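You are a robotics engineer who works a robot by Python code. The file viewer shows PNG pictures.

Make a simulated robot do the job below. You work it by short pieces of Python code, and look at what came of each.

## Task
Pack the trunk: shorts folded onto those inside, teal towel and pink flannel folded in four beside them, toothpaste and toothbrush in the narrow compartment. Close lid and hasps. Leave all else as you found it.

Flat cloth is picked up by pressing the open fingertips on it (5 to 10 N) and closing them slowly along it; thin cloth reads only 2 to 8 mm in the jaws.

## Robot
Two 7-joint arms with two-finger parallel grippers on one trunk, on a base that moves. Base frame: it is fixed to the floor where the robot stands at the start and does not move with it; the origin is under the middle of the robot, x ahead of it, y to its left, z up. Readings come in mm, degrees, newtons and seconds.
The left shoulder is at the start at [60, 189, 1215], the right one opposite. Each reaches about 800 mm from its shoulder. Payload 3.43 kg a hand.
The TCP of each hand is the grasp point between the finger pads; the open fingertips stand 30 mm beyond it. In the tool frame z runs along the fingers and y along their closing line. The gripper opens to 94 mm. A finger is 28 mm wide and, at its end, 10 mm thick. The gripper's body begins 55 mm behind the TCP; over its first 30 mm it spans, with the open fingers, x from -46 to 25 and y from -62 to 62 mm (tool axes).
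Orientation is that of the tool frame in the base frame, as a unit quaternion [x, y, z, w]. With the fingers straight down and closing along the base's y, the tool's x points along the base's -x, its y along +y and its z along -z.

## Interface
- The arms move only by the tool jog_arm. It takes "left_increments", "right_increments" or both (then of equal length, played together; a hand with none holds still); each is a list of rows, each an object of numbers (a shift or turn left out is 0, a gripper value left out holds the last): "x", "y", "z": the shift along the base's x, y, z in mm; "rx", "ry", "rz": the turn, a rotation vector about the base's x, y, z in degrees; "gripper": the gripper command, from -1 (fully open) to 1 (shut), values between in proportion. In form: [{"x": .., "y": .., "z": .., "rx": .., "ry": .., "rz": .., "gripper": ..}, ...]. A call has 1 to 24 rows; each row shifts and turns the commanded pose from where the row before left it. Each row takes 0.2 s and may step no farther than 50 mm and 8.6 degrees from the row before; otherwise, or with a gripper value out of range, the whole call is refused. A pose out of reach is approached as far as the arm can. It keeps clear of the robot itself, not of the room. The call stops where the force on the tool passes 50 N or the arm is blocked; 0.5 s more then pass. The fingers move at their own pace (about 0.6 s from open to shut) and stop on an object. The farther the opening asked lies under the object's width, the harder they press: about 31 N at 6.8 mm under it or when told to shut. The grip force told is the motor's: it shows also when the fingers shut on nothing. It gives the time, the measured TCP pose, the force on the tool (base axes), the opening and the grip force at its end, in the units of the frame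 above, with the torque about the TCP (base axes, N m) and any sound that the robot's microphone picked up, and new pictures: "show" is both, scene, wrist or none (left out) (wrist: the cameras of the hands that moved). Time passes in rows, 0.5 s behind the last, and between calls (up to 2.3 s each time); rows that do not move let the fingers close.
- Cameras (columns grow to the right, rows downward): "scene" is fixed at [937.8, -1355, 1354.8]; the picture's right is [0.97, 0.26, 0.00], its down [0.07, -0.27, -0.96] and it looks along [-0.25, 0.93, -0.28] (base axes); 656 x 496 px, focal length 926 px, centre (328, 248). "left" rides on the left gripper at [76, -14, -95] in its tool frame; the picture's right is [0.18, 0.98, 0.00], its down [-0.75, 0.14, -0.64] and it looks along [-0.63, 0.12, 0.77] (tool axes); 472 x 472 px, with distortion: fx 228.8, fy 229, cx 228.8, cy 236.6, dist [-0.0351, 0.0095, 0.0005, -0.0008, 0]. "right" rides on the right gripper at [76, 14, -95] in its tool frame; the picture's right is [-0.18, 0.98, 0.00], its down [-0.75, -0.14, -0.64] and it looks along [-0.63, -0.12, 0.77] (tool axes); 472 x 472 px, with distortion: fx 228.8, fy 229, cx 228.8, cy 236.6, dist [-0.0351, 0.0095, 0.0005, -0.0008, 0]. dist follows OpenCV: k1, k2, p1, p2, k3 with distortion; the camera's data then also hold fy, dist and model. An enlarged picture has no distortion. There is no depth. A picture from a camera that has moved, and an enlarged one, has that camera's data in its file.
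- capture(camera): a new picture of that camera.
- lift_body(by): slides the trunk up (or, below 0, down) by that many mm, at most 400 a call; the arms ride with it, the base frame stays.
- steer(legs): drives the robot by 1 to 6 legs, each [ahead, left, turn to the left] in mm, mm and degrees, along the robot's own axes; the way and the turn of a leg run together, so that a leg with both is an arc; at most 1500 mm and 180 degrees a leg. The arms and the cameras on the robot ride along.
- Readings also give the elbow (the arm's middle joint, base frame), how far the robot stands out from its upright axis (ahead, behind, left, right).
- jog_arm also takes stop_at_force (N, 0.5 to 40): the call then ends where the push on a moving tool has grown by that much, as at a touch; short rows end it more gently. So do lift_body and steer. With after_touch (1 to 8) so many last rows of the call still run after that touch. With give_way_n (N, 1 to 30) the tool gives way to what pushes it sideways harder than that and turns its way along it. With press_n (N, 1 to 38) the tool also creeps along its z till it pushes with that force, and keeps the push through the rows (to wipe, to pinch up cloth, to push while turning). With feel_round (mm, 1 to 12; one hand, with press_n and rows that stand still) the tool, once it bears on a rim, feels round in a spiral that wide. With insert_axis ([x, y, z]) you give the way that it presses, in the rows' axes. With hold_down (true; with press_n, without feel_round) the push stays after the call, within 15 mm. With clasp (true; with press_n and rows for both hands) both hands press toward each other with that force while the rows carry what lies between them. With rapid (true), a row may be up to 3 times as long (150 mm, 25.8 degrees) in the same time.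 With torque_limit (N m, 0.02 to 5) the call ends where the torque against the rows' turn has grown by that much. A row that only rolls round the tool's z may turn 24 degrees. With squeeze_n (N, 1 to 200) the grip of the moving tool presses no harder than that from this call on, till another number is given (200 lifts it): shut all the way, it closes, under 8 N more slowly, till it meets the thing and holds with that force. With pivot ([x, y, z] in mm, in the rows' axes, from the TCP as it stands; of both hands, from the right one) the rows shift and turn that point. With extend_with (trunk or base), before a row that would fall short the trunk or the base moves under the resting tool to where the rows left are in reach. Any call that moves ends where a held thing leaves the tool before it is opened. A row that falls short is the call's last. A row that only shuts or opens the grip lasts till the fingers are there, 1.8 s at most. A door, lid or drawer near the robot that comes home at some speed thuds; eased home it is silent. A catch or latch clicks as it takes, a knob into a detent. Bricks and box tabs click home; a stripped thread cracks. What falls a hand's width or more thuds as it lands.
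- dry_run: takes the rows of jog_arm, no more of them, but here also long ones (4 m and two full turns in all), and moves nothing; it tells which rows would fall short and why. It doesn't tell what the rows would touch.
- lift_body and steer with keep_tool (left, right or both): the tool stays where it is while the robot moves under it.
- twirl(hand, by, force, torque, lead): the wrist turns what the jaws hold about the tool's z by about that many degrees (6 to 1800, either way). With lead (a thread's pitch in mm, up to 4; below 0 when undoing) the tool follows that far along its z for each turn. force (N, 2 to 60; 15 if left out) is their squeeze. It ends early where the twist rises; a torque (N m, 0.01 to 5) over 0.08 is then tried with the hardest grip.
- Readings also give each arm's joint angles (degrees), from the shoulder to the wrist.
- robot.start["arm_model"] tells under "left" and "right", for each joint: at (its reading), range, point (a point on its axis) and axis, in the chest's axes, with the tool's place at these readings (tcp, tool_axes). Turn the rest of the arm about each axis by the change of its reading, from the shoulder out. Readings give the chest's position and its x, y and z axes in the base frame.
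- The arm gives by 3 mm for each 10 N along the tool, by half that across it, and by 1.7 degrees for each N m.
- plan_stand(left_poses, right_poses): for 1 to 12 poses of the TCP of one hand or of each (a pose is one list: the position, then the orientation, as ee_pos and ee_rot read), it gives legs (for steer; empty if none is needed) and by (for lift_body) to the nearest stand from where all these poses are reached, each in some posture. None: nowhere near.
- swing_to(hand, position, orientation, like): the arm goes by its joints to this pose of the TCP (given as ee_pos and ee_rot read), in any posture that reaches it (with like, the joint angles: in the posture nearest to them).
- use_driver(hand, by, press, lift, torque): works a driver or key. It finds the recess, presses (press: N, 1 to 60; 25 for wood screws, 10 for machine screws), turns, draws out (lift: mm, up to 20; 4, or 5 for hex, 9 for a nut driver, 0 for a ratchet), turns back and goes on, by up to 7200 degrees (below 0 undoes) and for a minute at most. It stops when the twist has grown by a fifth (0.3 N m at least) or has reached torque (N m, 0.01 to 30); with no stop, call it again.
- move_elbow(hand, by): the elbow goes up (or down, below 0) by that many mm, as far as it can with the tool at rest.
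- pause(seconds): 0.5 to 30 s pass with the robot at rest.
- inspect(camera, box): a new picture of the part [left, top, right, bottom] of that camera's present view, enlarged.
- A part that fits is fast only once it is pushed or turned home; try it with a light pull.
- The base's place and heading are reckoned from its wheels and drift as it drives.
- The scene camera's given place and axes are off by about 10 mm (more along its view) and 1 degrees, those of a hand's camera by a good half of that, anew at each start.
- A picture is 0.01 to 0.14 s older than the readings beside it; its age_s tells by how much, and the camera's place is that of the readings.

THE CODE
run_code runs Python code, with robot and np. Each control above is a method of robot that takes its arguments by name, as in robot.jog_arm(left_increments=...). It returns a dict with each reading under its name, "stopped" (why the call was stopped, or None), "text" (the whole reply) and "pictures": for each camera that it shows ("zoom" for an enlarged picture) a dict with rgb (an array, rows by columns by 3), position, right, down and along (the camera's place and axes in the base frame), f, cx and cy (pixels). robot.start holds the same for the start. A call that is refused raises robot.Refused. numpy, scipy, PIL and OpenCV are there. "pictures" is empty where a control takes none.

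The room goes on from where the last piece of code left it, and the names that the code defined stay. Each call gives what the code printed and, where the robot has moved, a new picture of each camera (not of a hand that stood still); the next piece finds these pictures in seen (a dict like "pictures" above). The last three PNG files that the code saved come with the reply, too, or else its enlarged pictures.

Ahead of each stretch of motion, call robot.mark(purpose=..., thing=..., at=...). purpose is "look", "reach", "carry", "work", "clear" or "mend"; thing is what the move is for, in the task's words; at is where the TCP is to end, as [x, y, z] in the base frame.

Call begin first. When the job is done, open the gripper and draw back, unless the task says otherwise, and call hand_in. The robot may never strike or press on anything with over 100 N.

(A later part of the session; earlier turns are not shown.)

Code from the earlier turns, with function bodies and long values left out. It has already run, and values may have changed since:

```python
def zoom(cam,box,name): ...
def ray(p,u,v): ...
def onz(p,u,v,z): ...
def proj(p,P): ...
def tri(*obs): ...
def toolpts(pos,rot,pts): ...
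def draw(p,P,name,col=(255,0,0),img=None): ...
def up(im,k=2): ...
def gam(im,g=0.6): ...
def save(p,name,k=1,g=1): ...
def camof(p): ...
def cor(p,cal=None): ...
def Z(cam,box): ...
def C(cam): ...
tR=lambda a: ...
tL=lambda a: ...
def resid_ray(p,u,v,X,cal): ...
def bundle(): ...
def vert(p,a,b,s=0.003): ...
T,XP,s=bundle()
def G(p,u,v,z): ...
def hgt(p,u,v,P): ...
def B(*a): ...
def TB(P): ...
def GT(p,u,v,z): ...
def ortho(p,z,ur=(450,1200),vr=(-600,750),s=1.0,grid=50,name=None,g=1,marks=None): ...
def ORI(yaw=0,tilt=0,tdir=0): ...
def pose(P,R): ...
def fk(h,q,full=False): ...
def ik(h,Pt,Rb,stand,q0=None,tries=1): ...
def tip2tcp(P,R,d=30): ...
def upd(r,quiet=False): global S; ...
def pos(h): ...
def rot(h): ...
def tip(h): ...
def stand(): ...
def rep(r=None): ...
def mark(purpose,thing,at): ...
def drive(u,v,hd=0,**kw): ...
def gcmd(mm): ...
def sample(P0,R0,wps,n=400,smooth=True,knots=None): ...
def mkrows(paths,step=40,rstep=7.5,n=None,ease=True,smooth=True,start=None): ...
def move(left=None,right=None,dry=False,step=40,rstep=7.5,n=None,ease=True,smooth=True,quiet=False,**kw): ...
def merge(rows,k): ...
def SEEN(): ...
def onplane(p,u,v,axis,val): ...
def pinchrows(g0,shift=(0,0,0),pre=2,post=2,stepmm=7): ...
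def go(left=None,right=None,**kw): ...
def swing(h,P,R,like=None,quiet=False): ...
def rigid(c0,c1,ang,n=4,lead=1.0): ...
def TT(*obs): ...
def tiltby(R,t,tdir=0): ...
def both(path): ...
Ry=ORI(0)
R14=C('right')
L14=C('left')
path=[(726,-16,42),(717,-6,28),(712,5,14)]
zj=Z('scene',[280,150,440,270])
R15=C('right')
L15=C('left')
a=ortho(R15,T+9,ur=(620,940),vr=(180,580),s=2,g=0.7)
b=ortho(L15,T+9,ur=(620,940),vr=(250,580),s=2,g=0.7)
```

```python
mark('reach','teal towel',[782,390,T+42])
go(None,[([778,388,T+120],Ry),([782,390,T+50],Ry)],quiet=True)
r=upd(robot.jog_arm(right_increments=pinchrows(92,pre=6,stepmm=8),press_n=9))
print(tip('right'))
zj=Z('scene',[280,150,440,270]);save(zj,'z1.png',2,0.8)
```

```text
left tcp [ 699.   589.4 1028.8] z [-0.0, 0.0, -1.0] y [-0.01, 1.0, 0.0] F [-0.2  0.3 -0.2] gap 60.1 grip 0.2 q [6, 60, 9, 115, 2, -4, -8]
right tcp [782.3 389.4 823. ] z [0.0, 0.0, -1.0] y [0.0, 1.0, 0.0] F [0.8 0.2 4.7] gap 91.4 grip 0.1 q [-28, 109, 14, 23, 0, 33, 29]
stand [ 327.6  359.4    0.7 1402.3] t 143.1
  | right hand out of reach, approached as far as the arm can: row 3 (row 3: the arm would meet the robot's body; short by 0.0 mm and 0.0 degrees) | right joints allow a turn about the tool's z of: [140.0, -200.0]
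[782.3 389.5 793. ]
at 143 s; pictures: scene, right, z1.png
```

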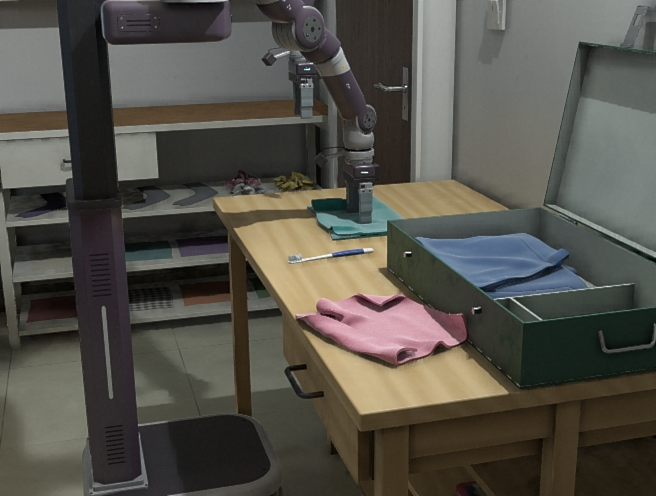

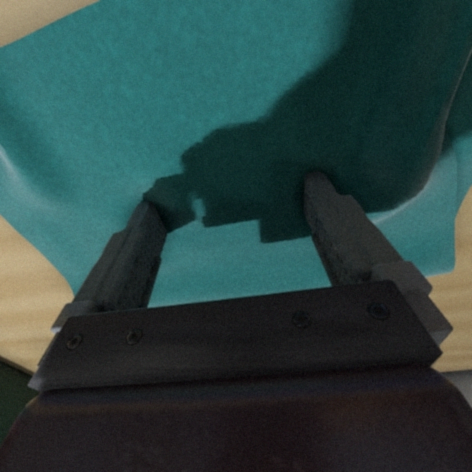

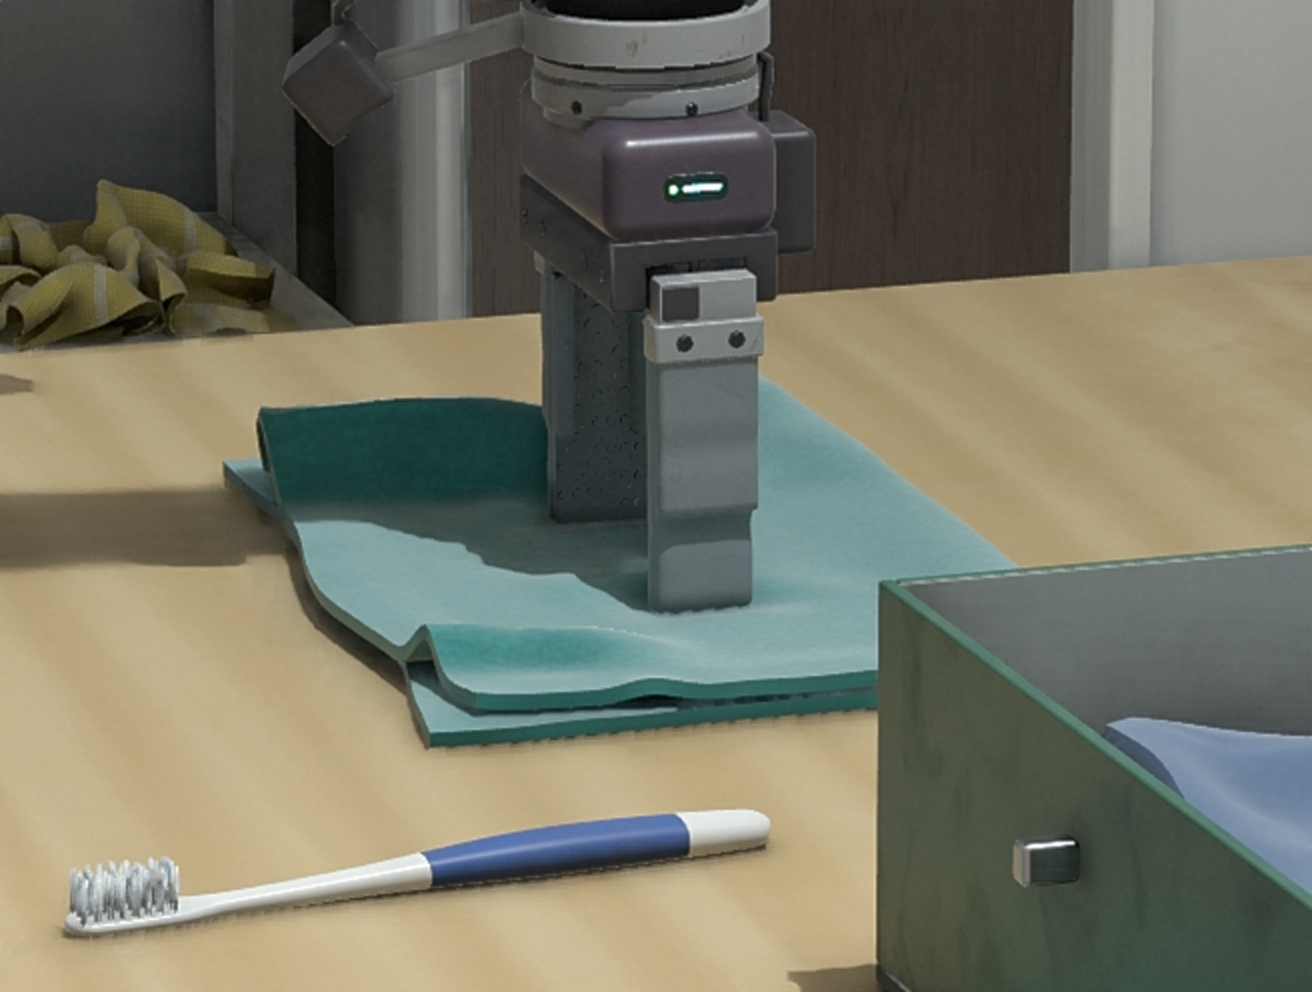

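```python
upd(robot.lift_body(by=-70,keep_tool='right'))
r=upd(robot.jog_arm(right_increments=pinchrows(92,pre=3,stepmm=8),press_n=9))
print(tip('right'))
zj=Z('scene',[280,150,440,270]);save(zj,'z1.png',2,0.8)
```

```text
left tcp [699.7 589.6 994.9] z [-0.0, 0.0, -1.0] y [-0.01, 1.0, 0.0] F [-0.3  0.1  0. ] gap 60.1 grip 0.0 q [6, 59, 15, 110, 1, -4, -8]
right tcp [782.5 389.6 823.5] z [0.0, 0.0, -1.0] y [0.0, 1.0, 0.0] F [-0.  -0.2  3.3] gap 91.4 grip 0.0 q [-28, 101, 18, 32, 0, 29, 29]
stand [ 327.6  359.4    0.7 1383.2] t 145.4
  | right hand out of reach, approached as far as the arm can: row 1
left tcp [699.4 589.5 995. ] z [-0.0, 0.0, -1.0] y [-0.01, 1.0, 0.0] F [-0.2  0.   0.1] gap 60.1 grip 0.0 q [6, 60, 15, 110, 2, -4, -8]
right tcp [783.6 390.6 821.8] z [0.0, 0.01, -1.0] y [0.01, 1.0, 0.01] F [-0.4 -0.  10.5] gap 14.2 grip 29.4 q [-28, 102, 17, 31, 0, 30, 29]
stand [ 327.6  359.4    0.7 1383. ] t 150.8
  | right joints allow a turn about the tool's z of: [140.0, -200.0]
[783.7 390.8 791.8]
at 151 s; pictures: scene, right, left, z1.png
```

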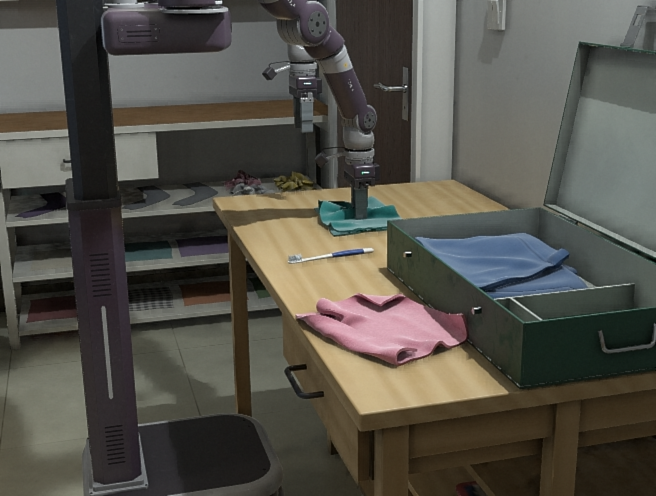

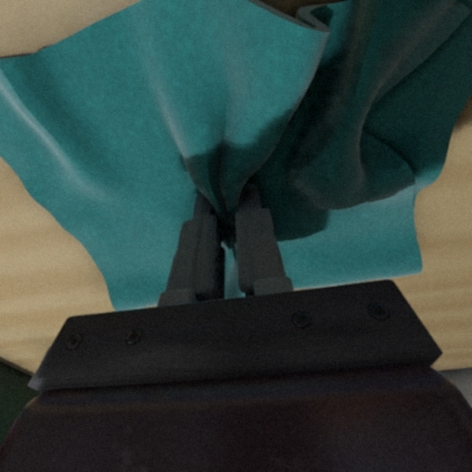

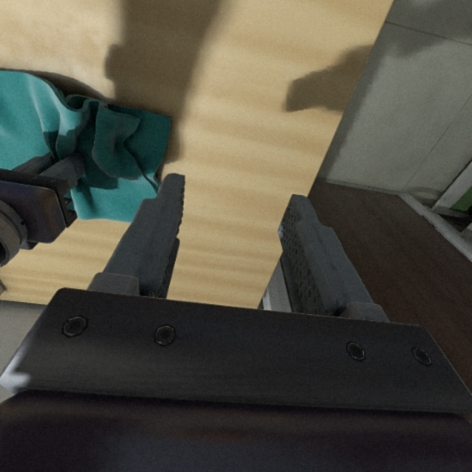

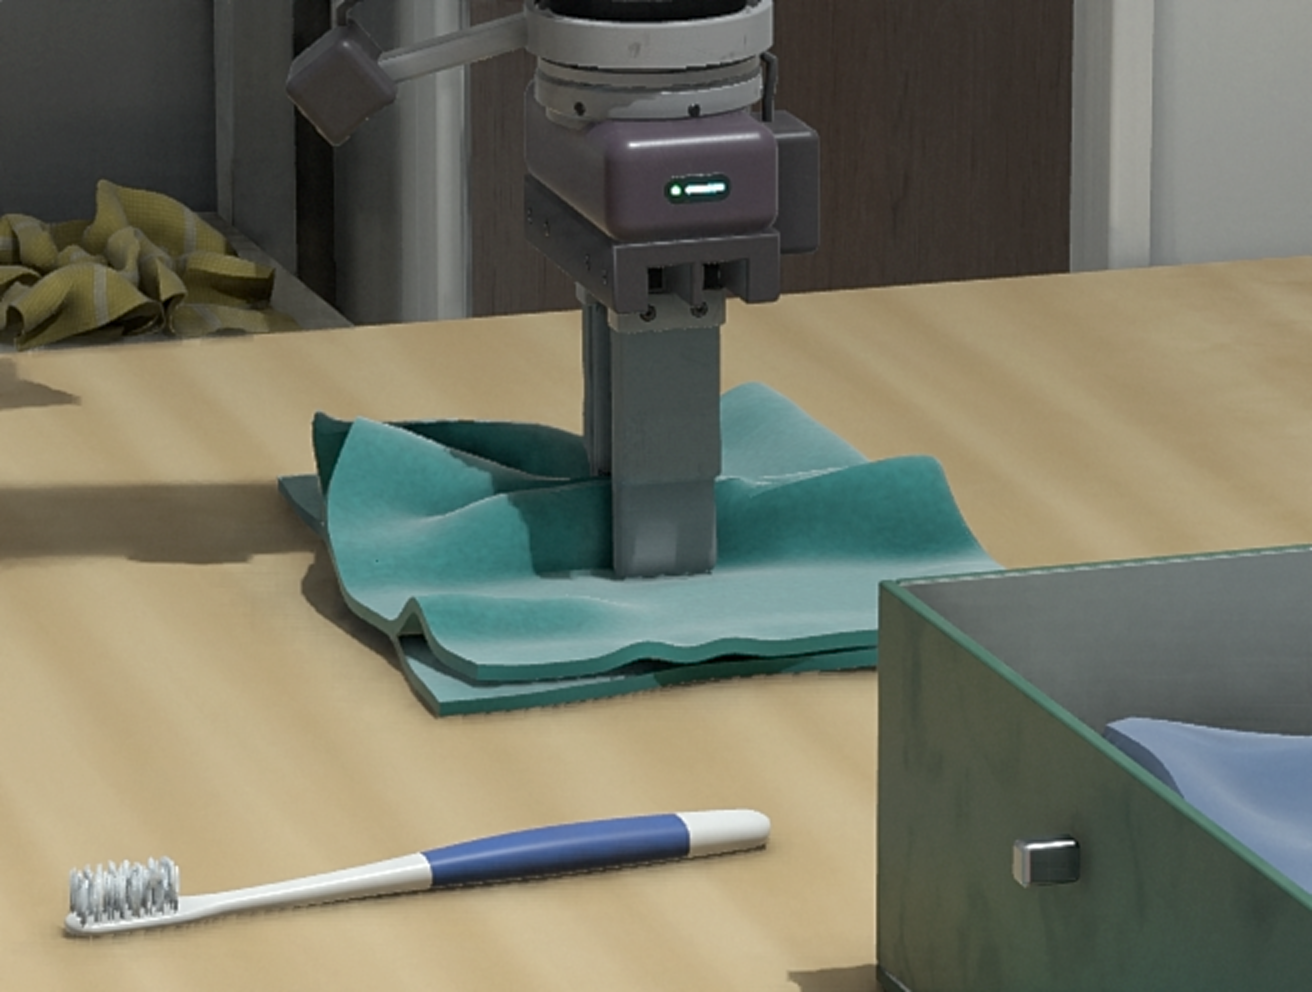

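```python
mark('carry','teal towel',[945,-400,T+60])
go([([690,590,T+290],Ry)],[([783,390,T+170],Ry,0),([770,330,T+290],Ry)][1:2] and [([780,385,T+290],Ry,0)],step=28)
zj=Z('scene',[260,70,460,260]);save(zj,'z1.png',2,0.8)
```

```text
left tcp [ 690.5  589.8 1068.8] z [-0.0, -0.0, -1.0] y [0.0, 1.0, -0.0] F [-0.1  0.2 -0.3] gap 60.1 grip 0.0 q [6, 45, 15, 120, 3, 0, -10]
right tcp [ 778.3  384.5 1066.6] z [0.0, 0.0, -1.0] y [-0.0, 1.0, 0.0] F [ 0.   0.2 -0.7] gap 13.5 grip 27.4 q [-28, 45, 34, 72, 0, 29, 29]
stand [ 327.6  359.4    0.7 1382.8] t 153.6
  | left joints allow a turn about the tool's z of: [320.0, -340.0] | right joints allow a turn about the tool's z of: [140.0, -200.0]
at 154 s; pictures: scene, right, left, z1.png
```

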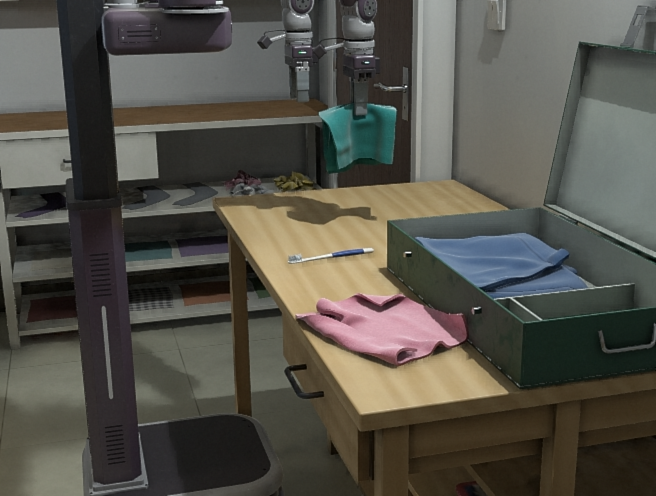

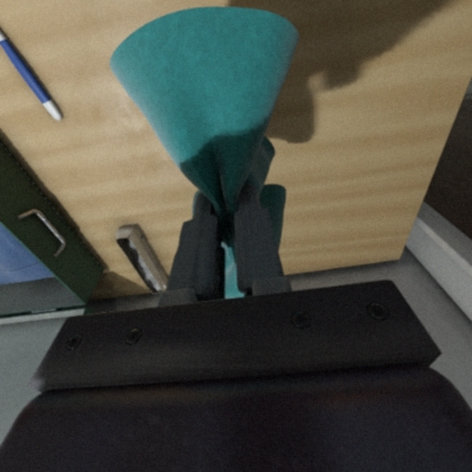

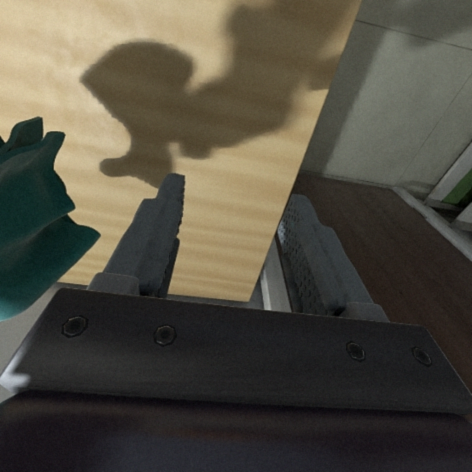

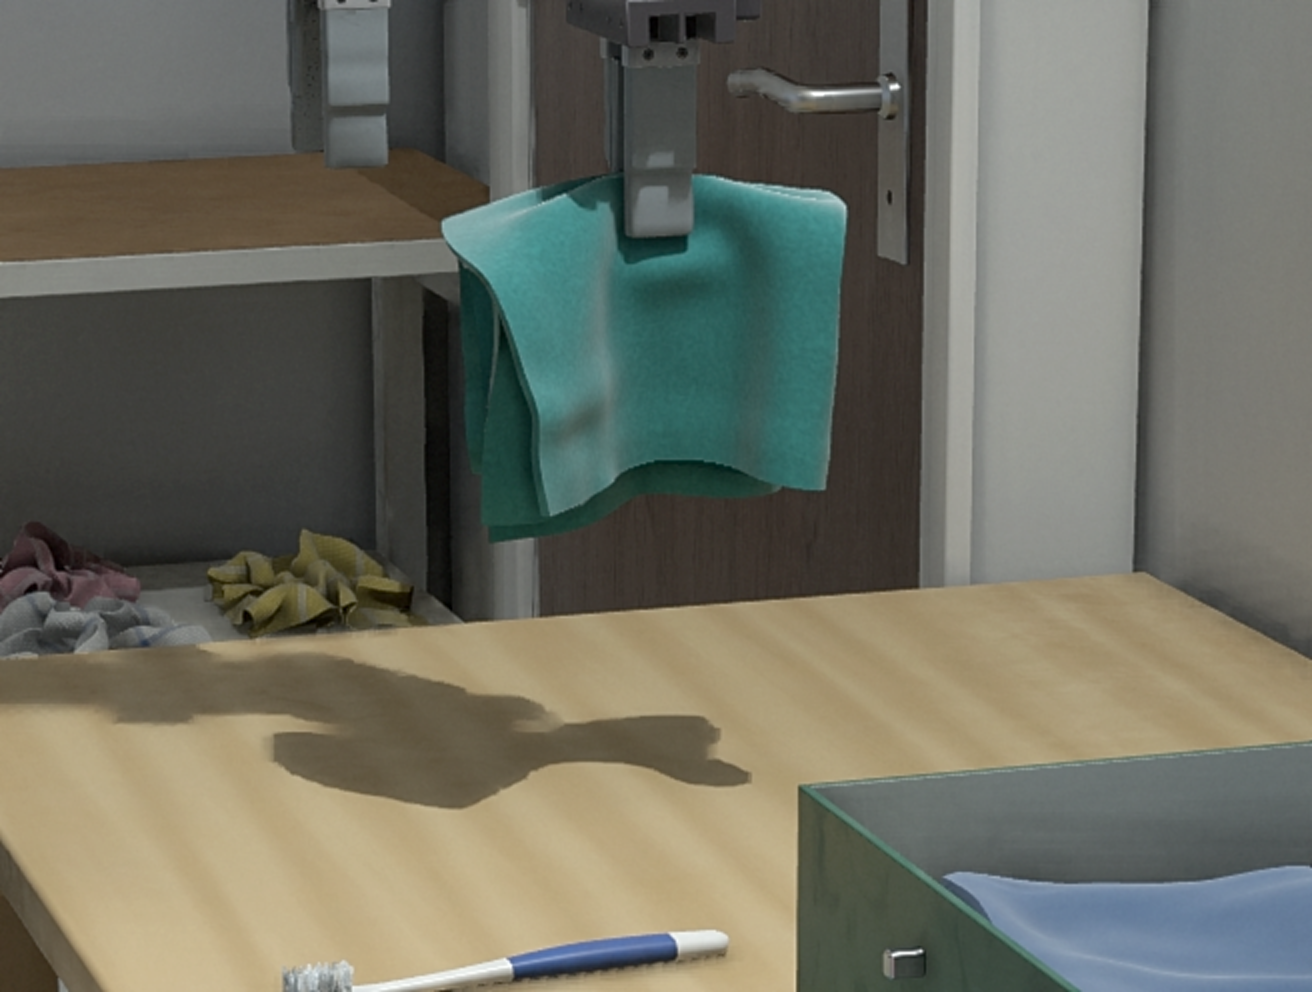

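```python
drive(405,-280,0)
R16=C('right')
zj=Z('scene',[400,60,656,380]);save(zj,'z1.png',2,0.8)
ortho(R16,T+5,ur=(700,1150),vr=(-620,-100),s=2,g=0.6,name='z2.png')
```

```text
left tcp [ 769.5  -30.4 1069.4] z [-0.0, 0.0, -1.0] y [0.01, 1.0, 0.0] F [-0.1  0.   0.1] gap 60.1 grip 0.0 q [6, 45, 14, 120, 3, 0, -10]
right tcp [ 856.9 -235.6 1066.1] z [-0.0, 0.0, -1.0] y [-0.0, 1.0, 0.0] F [ 0.1  0.  -0.6] gap 13.5 grip 26.3 q [-28, 45, 34, 72, 0, 29, 29]
stand [ 408.1 -254.3    0.8 1382.7] t 159.3
at 160 s; pictures: scene, right, left, z1.png, z2.png
```

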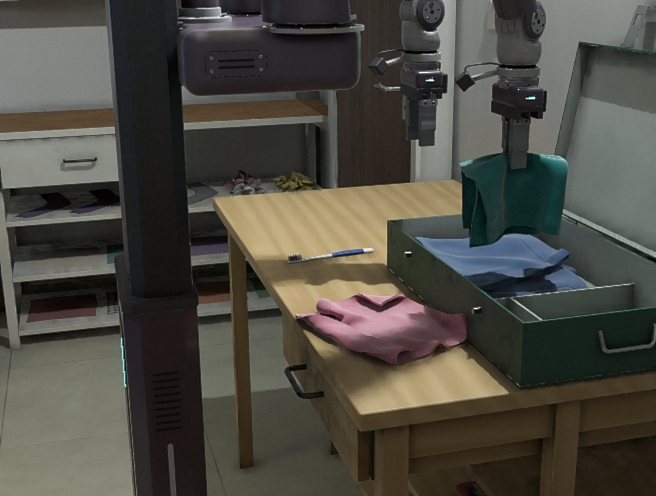

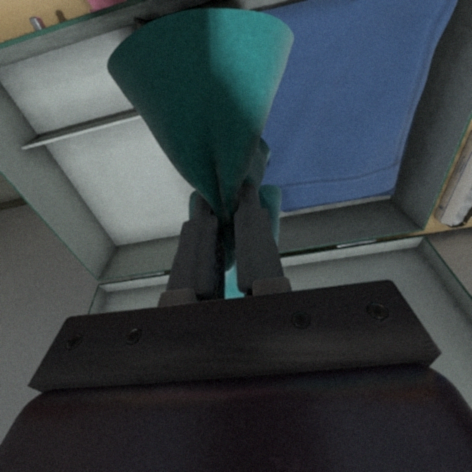

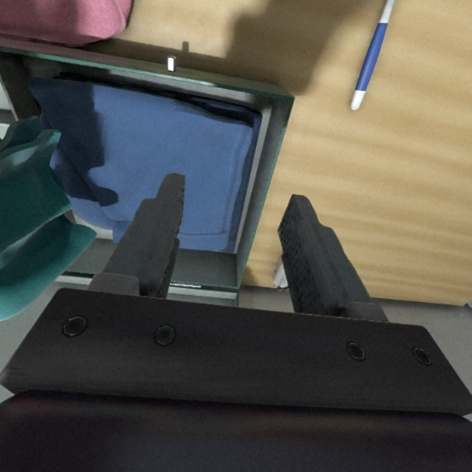

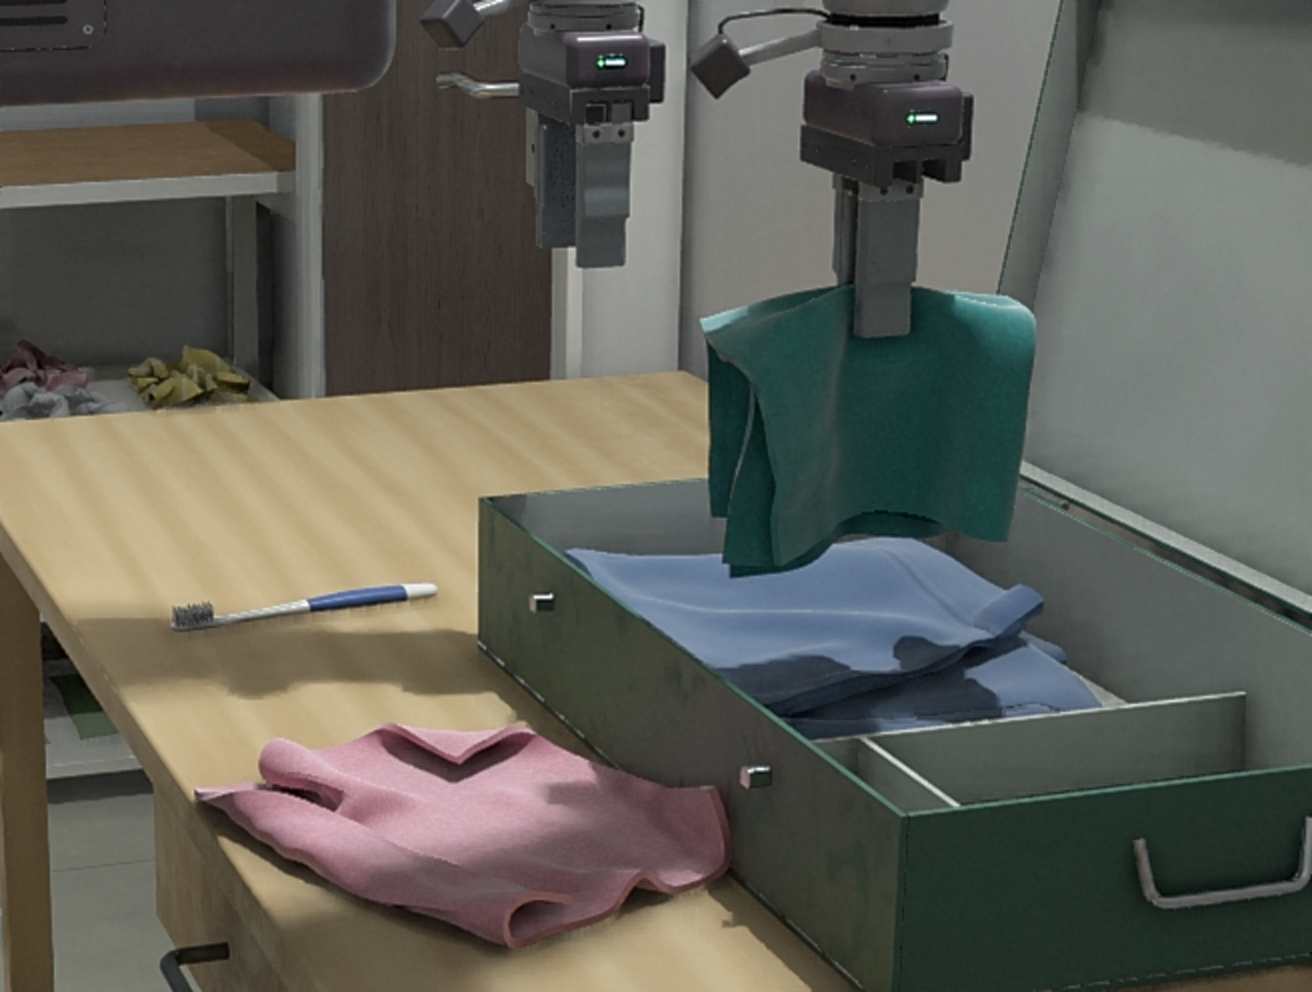

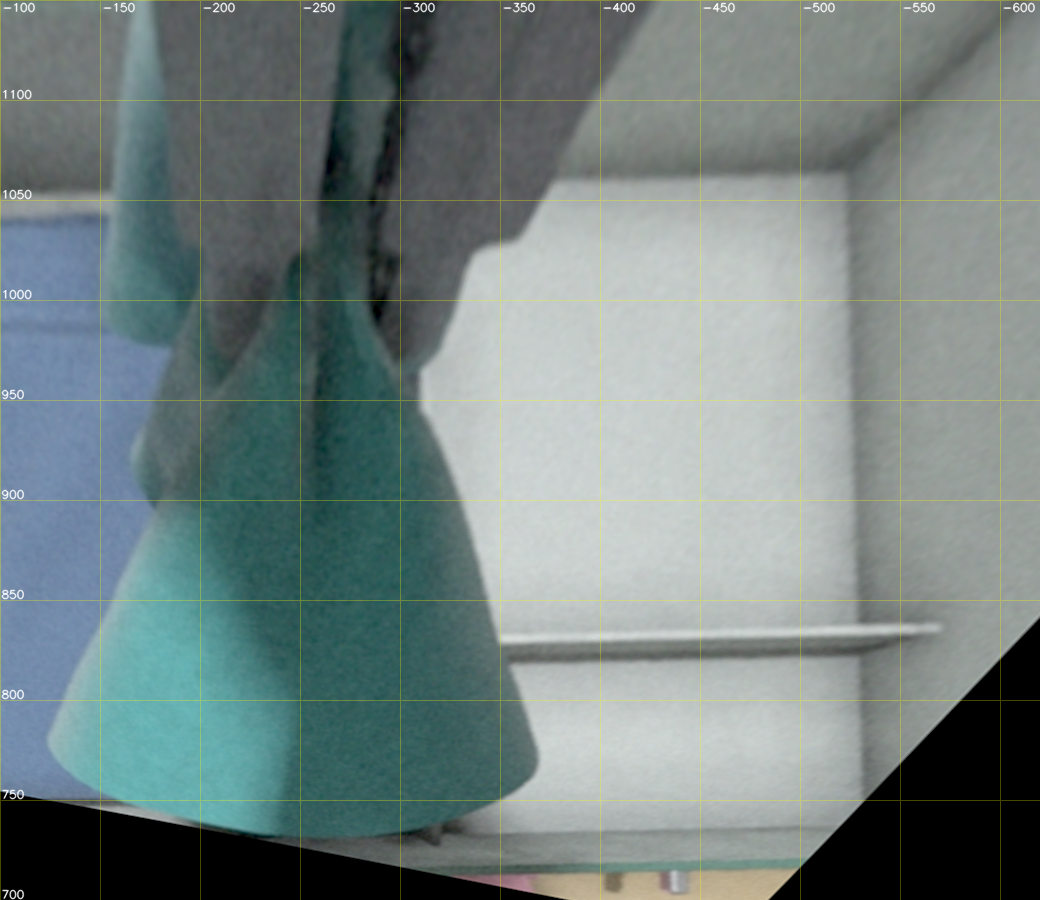

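```python
def LEAN(t,yaw=-1): return ORI(yaw,t,-90)
mark('carry','teal towel',[950,-370,T+58])
go(None,[(tip2tcp([950,-450,T+262],LEAN(12)),LEAN(12),0)],step=30,quiet=True)
upd(robot.lift_body(by=-80),True)
go(None,[(tip2tcp([950,-490,T+138],LEAN(20)),LEAN(20))],step=20)
zj=Z('scene',[460,130,656,350]);save(zj,'z1.png',2,0.7)
zl=Z('left',[0,60,200,330]);save(zl,'z2.png',2,0.6)
```

```text
left tcp [769.3 -27.2 989.1] z [-0.0, 0.0, -1.0] y [0.01, 1.0, 0.0] F [ 0.1  0.2 -0.3] gap 60.1 grip 0.1 q [6, 45, 14, 120, 3, 0, -10]
right tcp [ 950.5 -480.   944.8] z [0.0, -0.35, -0.94] y [0.02, 0.94, -0.35] F [ 0.6  0.4 -0.4] gap 13.2 grip 25.9 q [-3, 61, 29, 55, -33, 40, 31]
stand [ 408.  -253.7    0.8 1303. ] t 166.2
  | right joints allow a turn about the tool's z of: [150.0, -200.0]
at 166 s; pictures: scene, right, left, z1.png, z2.png
```

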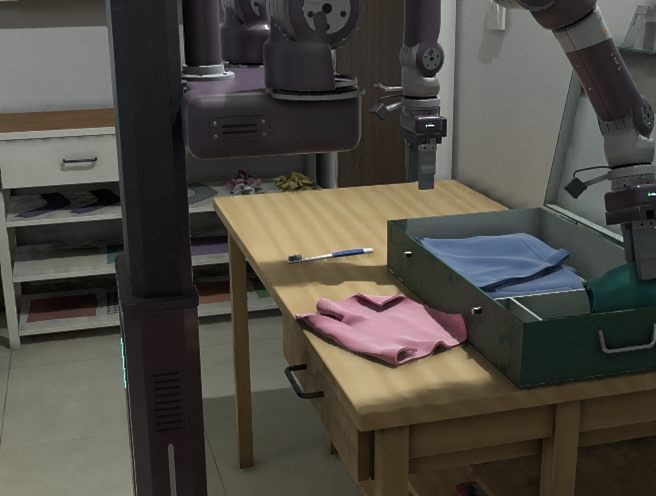

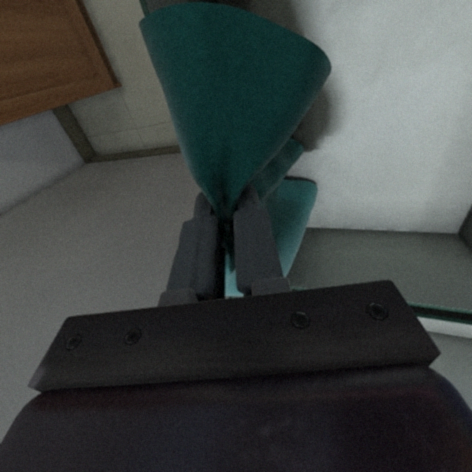

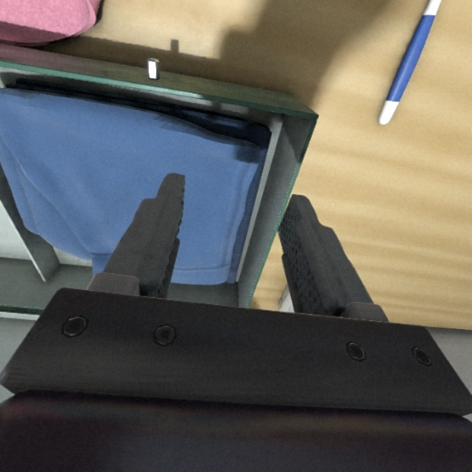

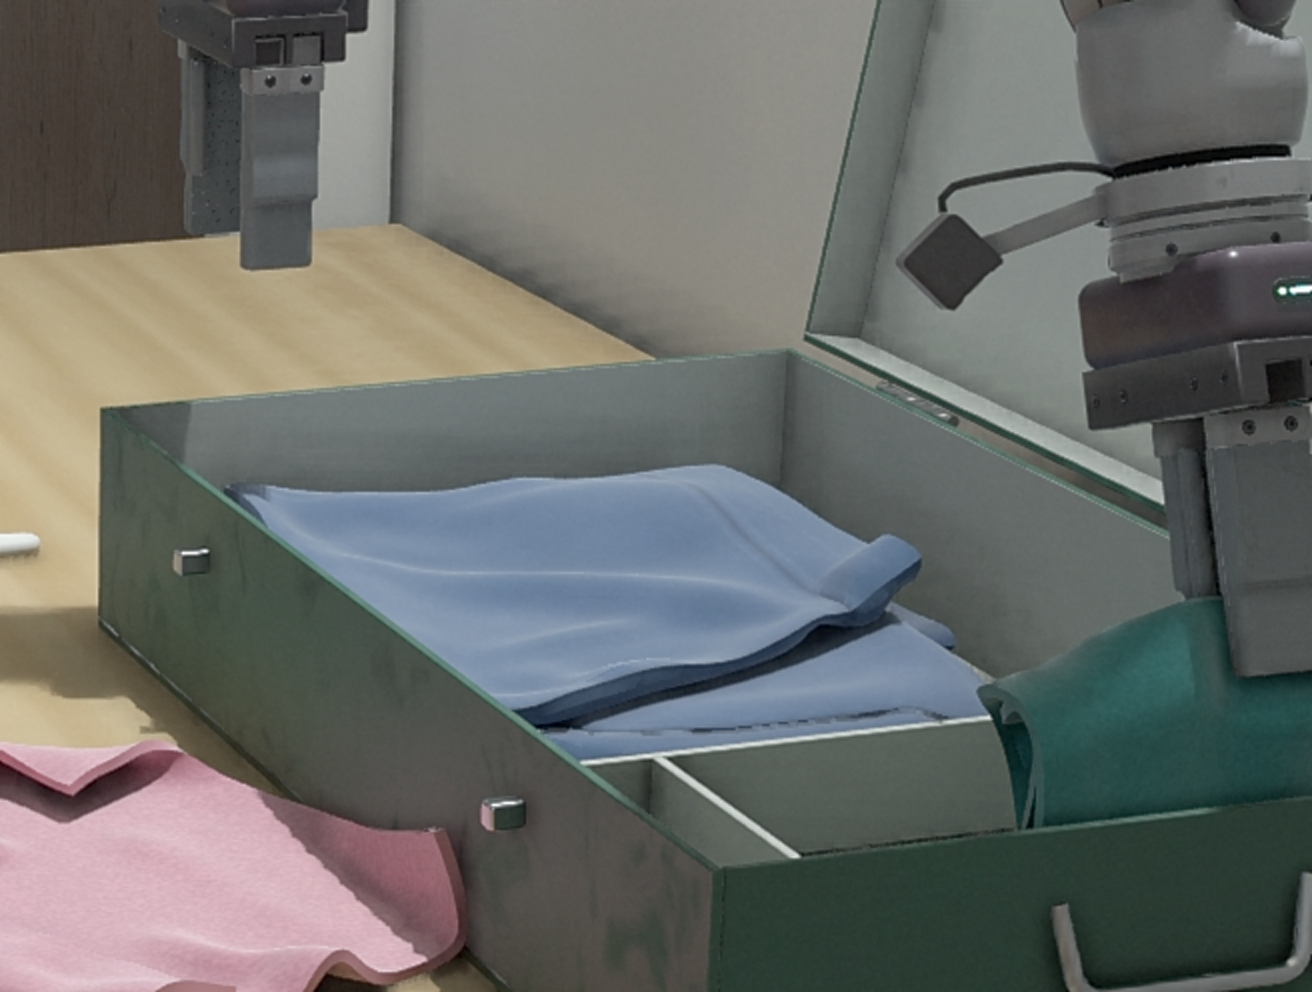

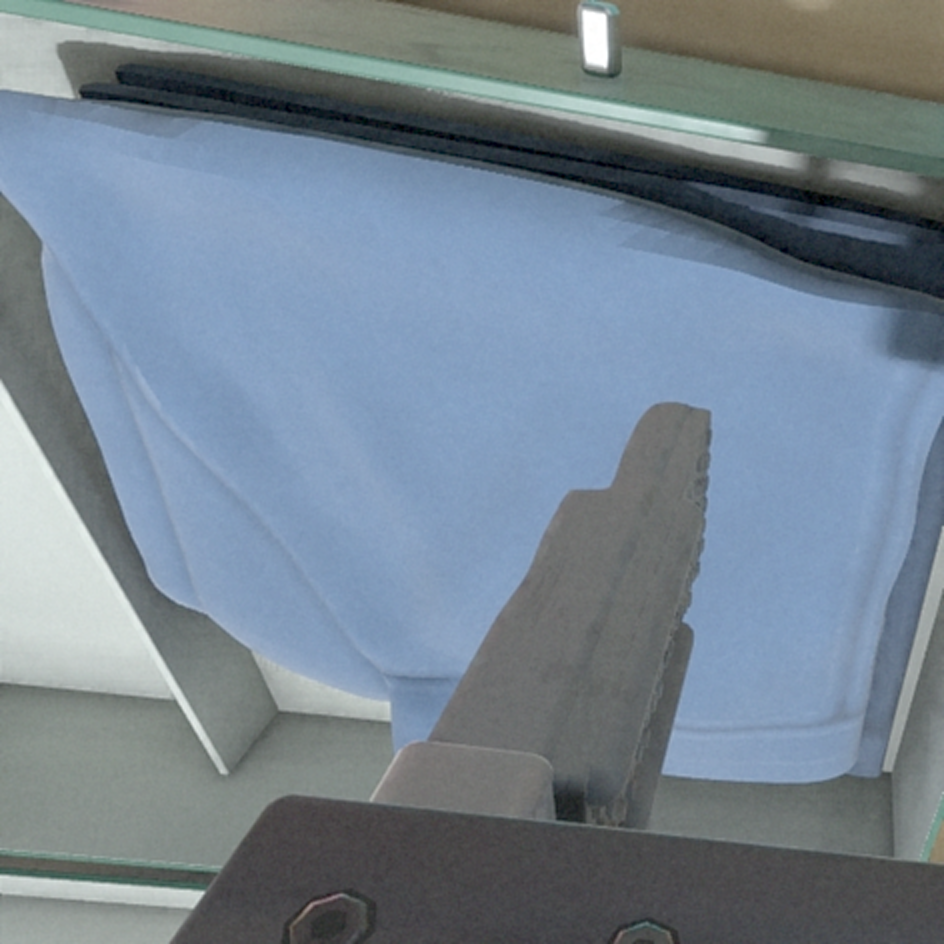

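```python
SEEN();R17=seen['right']
print('flap corner',GT(R17,317,182,T+15),'divider floor',GT(R17,460,235,T+5),'back floor',GT(R17,330,229,T+5))
path=[(-482,122,20),(-455,100,22),(-415,62,24),(-378,32,24)]
go(None,[(tip2tcp([950,v,T+z],LEAN(t)),LEAN(t)) for v,z,t in path],step=18)
zj=Z('scene',[460,180,656,350]);save(zj,'z1.png',2,0.7)
```

```text
flap corner [1000.1 -445.8  794.2] divider floor [1068.9 -301.6  784.2] back floor [1071.1 -428.6  784.2]
left tcp [769.  -27.1 989.2] z [-0.0, -0.0, -1.0] y [0.01, 1.0, -0.0] F [-0.1  0.3  0. ] gap 60.1 grip 0.1 q [6, 45, 14, 120, 3, 0, -10]
right tcp [ 950.1 -365.8  838.7] z [0.0, -0.41, -0.91] y [0.02, 0.91, -0.41] F [0.6 0.1 1.3] gap 13.2 grip 26.1 q [-18, 95, 14, 30, -29, 53, 40]
stand [ 408.  -253.7    0.8 1303.2] t 168.6
  | right joints allow a turn about the tool's z of: [130.0, -210.0]
at 169 s; pictures: scene, right, z1.png
```

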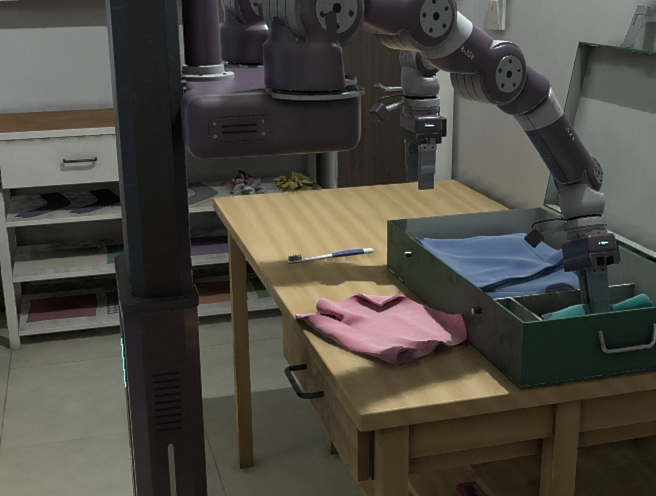

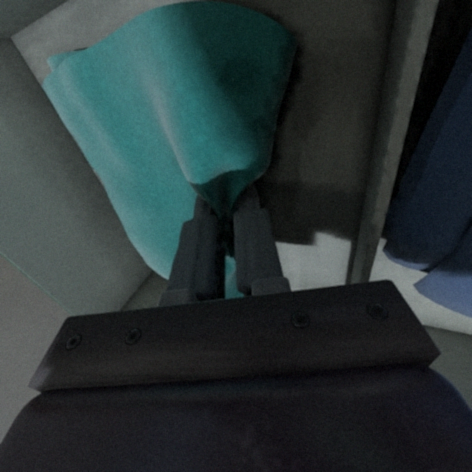

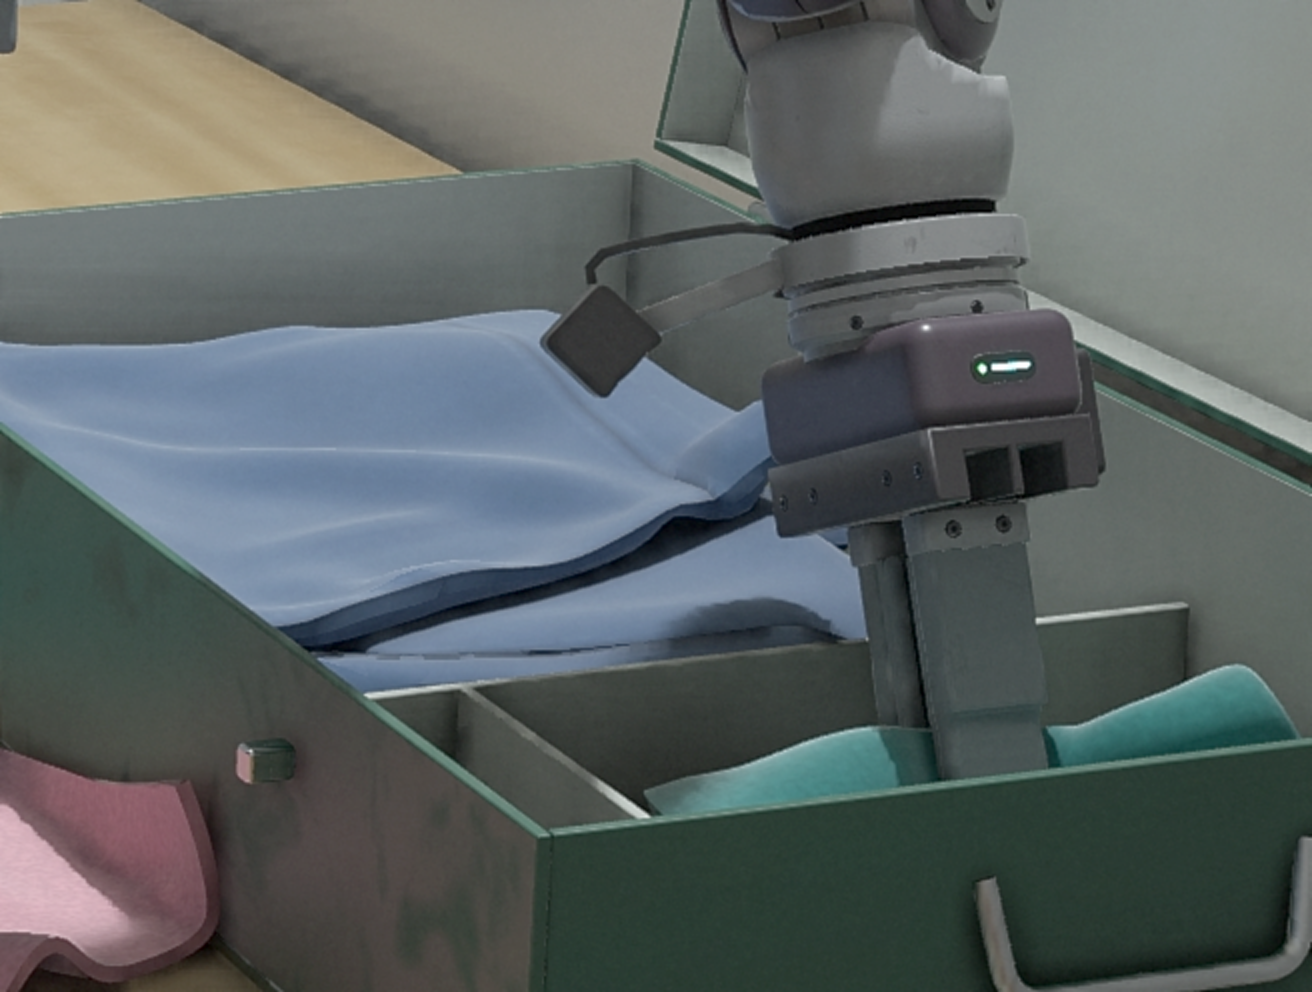

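```python
go(None,[(tip2tcp([950,-351,T+34],LEAN(24)),LEAN(24))],step=12,quiet=True)
mark('clear','teal towel',[880,-380,T+250])
go(None,[(pos('right')+[0,-4,2],None,34)],n=2,quiet=True)
go(None,[(pos('right')+[0,24,50],LEAN(20)),([870,-400,T+240],ORI(0),60)],step=30)
R18=C('right');zr=Z('right',[90,30,370,280]);save(zr,'z2.png',2,0.6)
zj=Z('scene',[460,180,656,350]);save(zj,'z1.png',2,0.7)
```

```text
left tcp [769.1 -27.6 989.2] z [-0.0, 0.0, -1.0] y [0.01, 1.0, 0.0] F [0.1 0.3 0.1] gap 60.1 grip 0.1 q [6, 45, 15, 119, 2, 1, -9]
right tcp [ 870.4 -400.5 1018.9] z [-0.0, -0.0, -1.0] y [0.0, 1.0, -0.0] F [0.3 0.3 0.1] gap 60.1 grip 0.0 q [-5, 46, 13, 100, 0, 21, 6]
stand [ 408.  -253.7    0.8 1303.3] t 173.1
  | right joints allow a turn about the tool's z of: [160.0, -180.0]
at 173 s; pictures: scene, right, z2.png, z1.png
```

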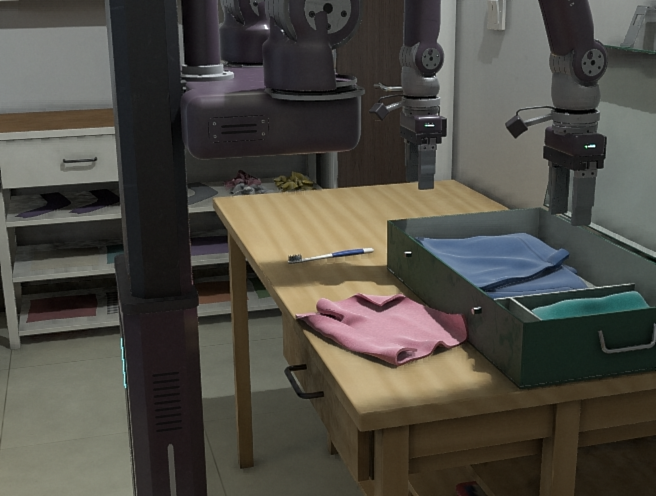

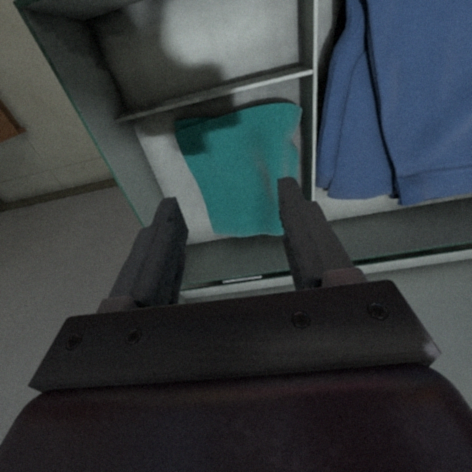

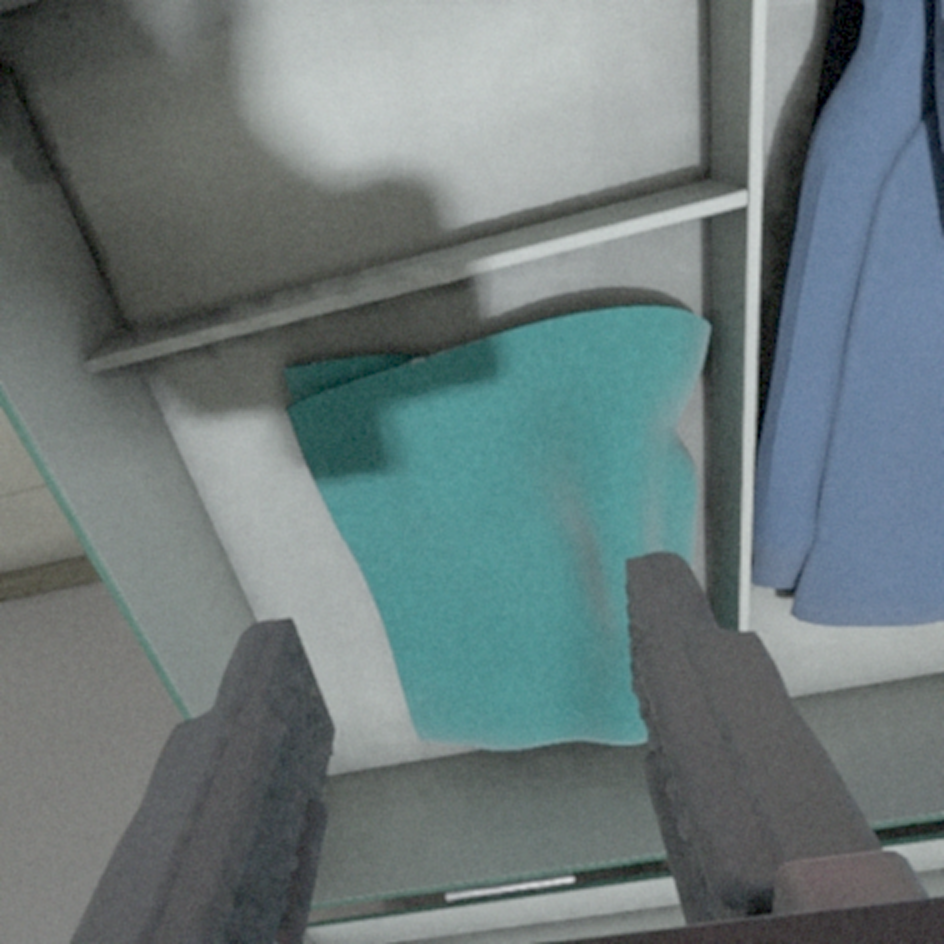

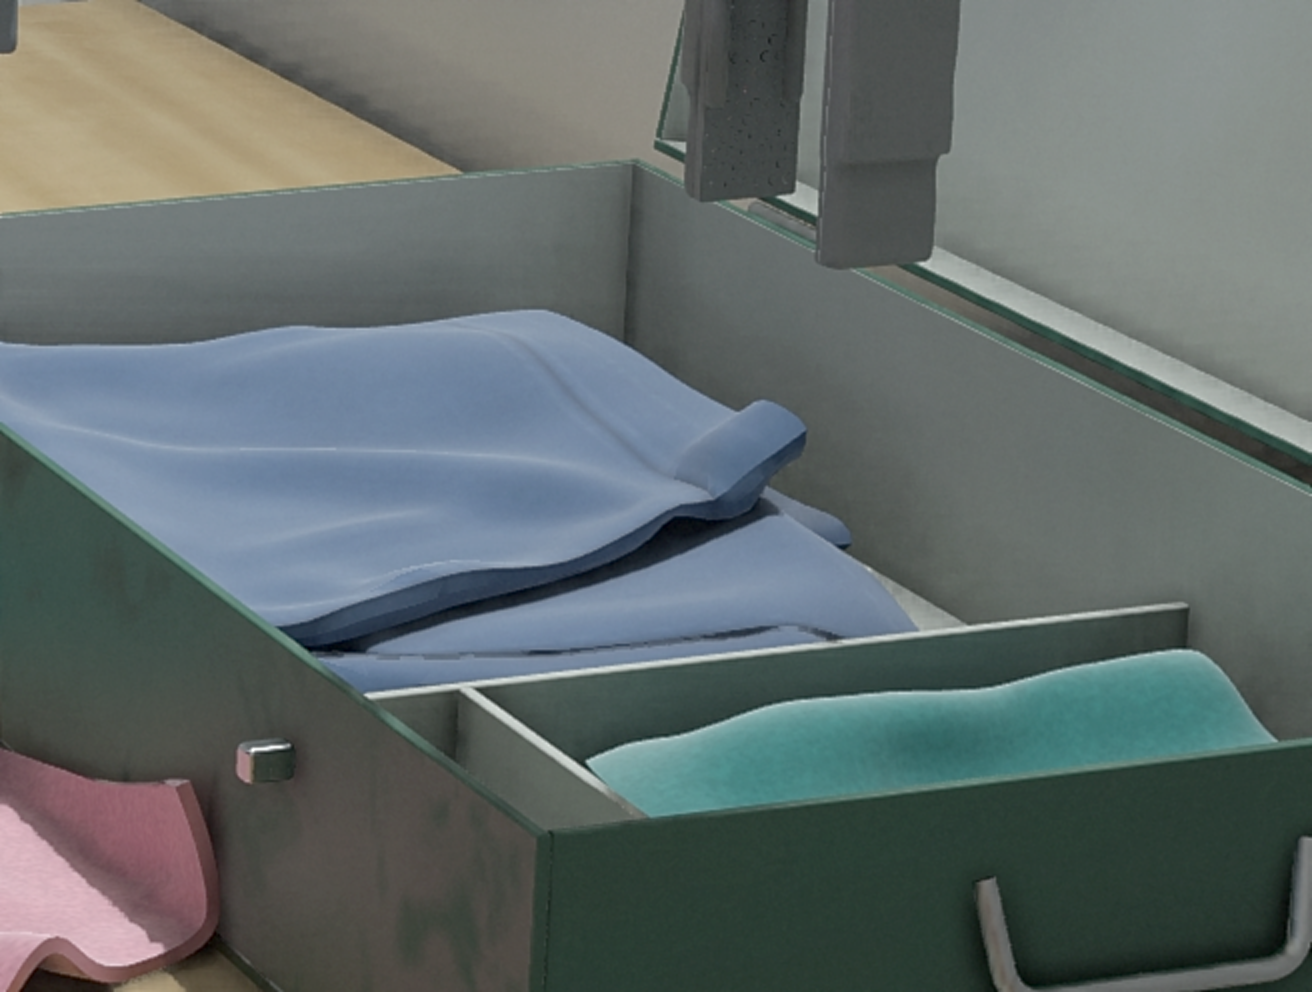

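```python
mark('reach','pink flannel',[640,-400,T+240])
drive(235,-290,0)
R19=C('right');L19=C('left')
a=ortho(R19,T+8,ur=(450,800),vr=(-560,-100),s=2.2,g=0.6,name='z1.png')
zs=Z('scene',[285,275,485,385]);save(zs,'z2.png',2,0.8)
zr=Z('right',[140,180,340,330]);save(zr,'z3.png',2,0.5)
```

```text
left tcp [597.4 -70.5 989.9] z [0.0, 0.0, -1.0] y [0.02, 1.0, 0.0] F [ 0.2  0.7 -0.1] gap 60.1 grip 0.0 q [6, 45, 15, 119, 2, 0, -9]
right tcp [ 693.6 -444.3 1020.2] z [-0.0, -0.0, -1.0] y [0.02, 1.0, -0.0] F [0.1 0.4 0.3] gap 60.1 grip 0.2 q [-5, 46, 13, 100, 0, 21, 7]
stand [ 237.4 -294.     0.  1303.2] t 175.1
at 175 s; pictures: scene, right, left, z1.png, z2.png, z3.png
```

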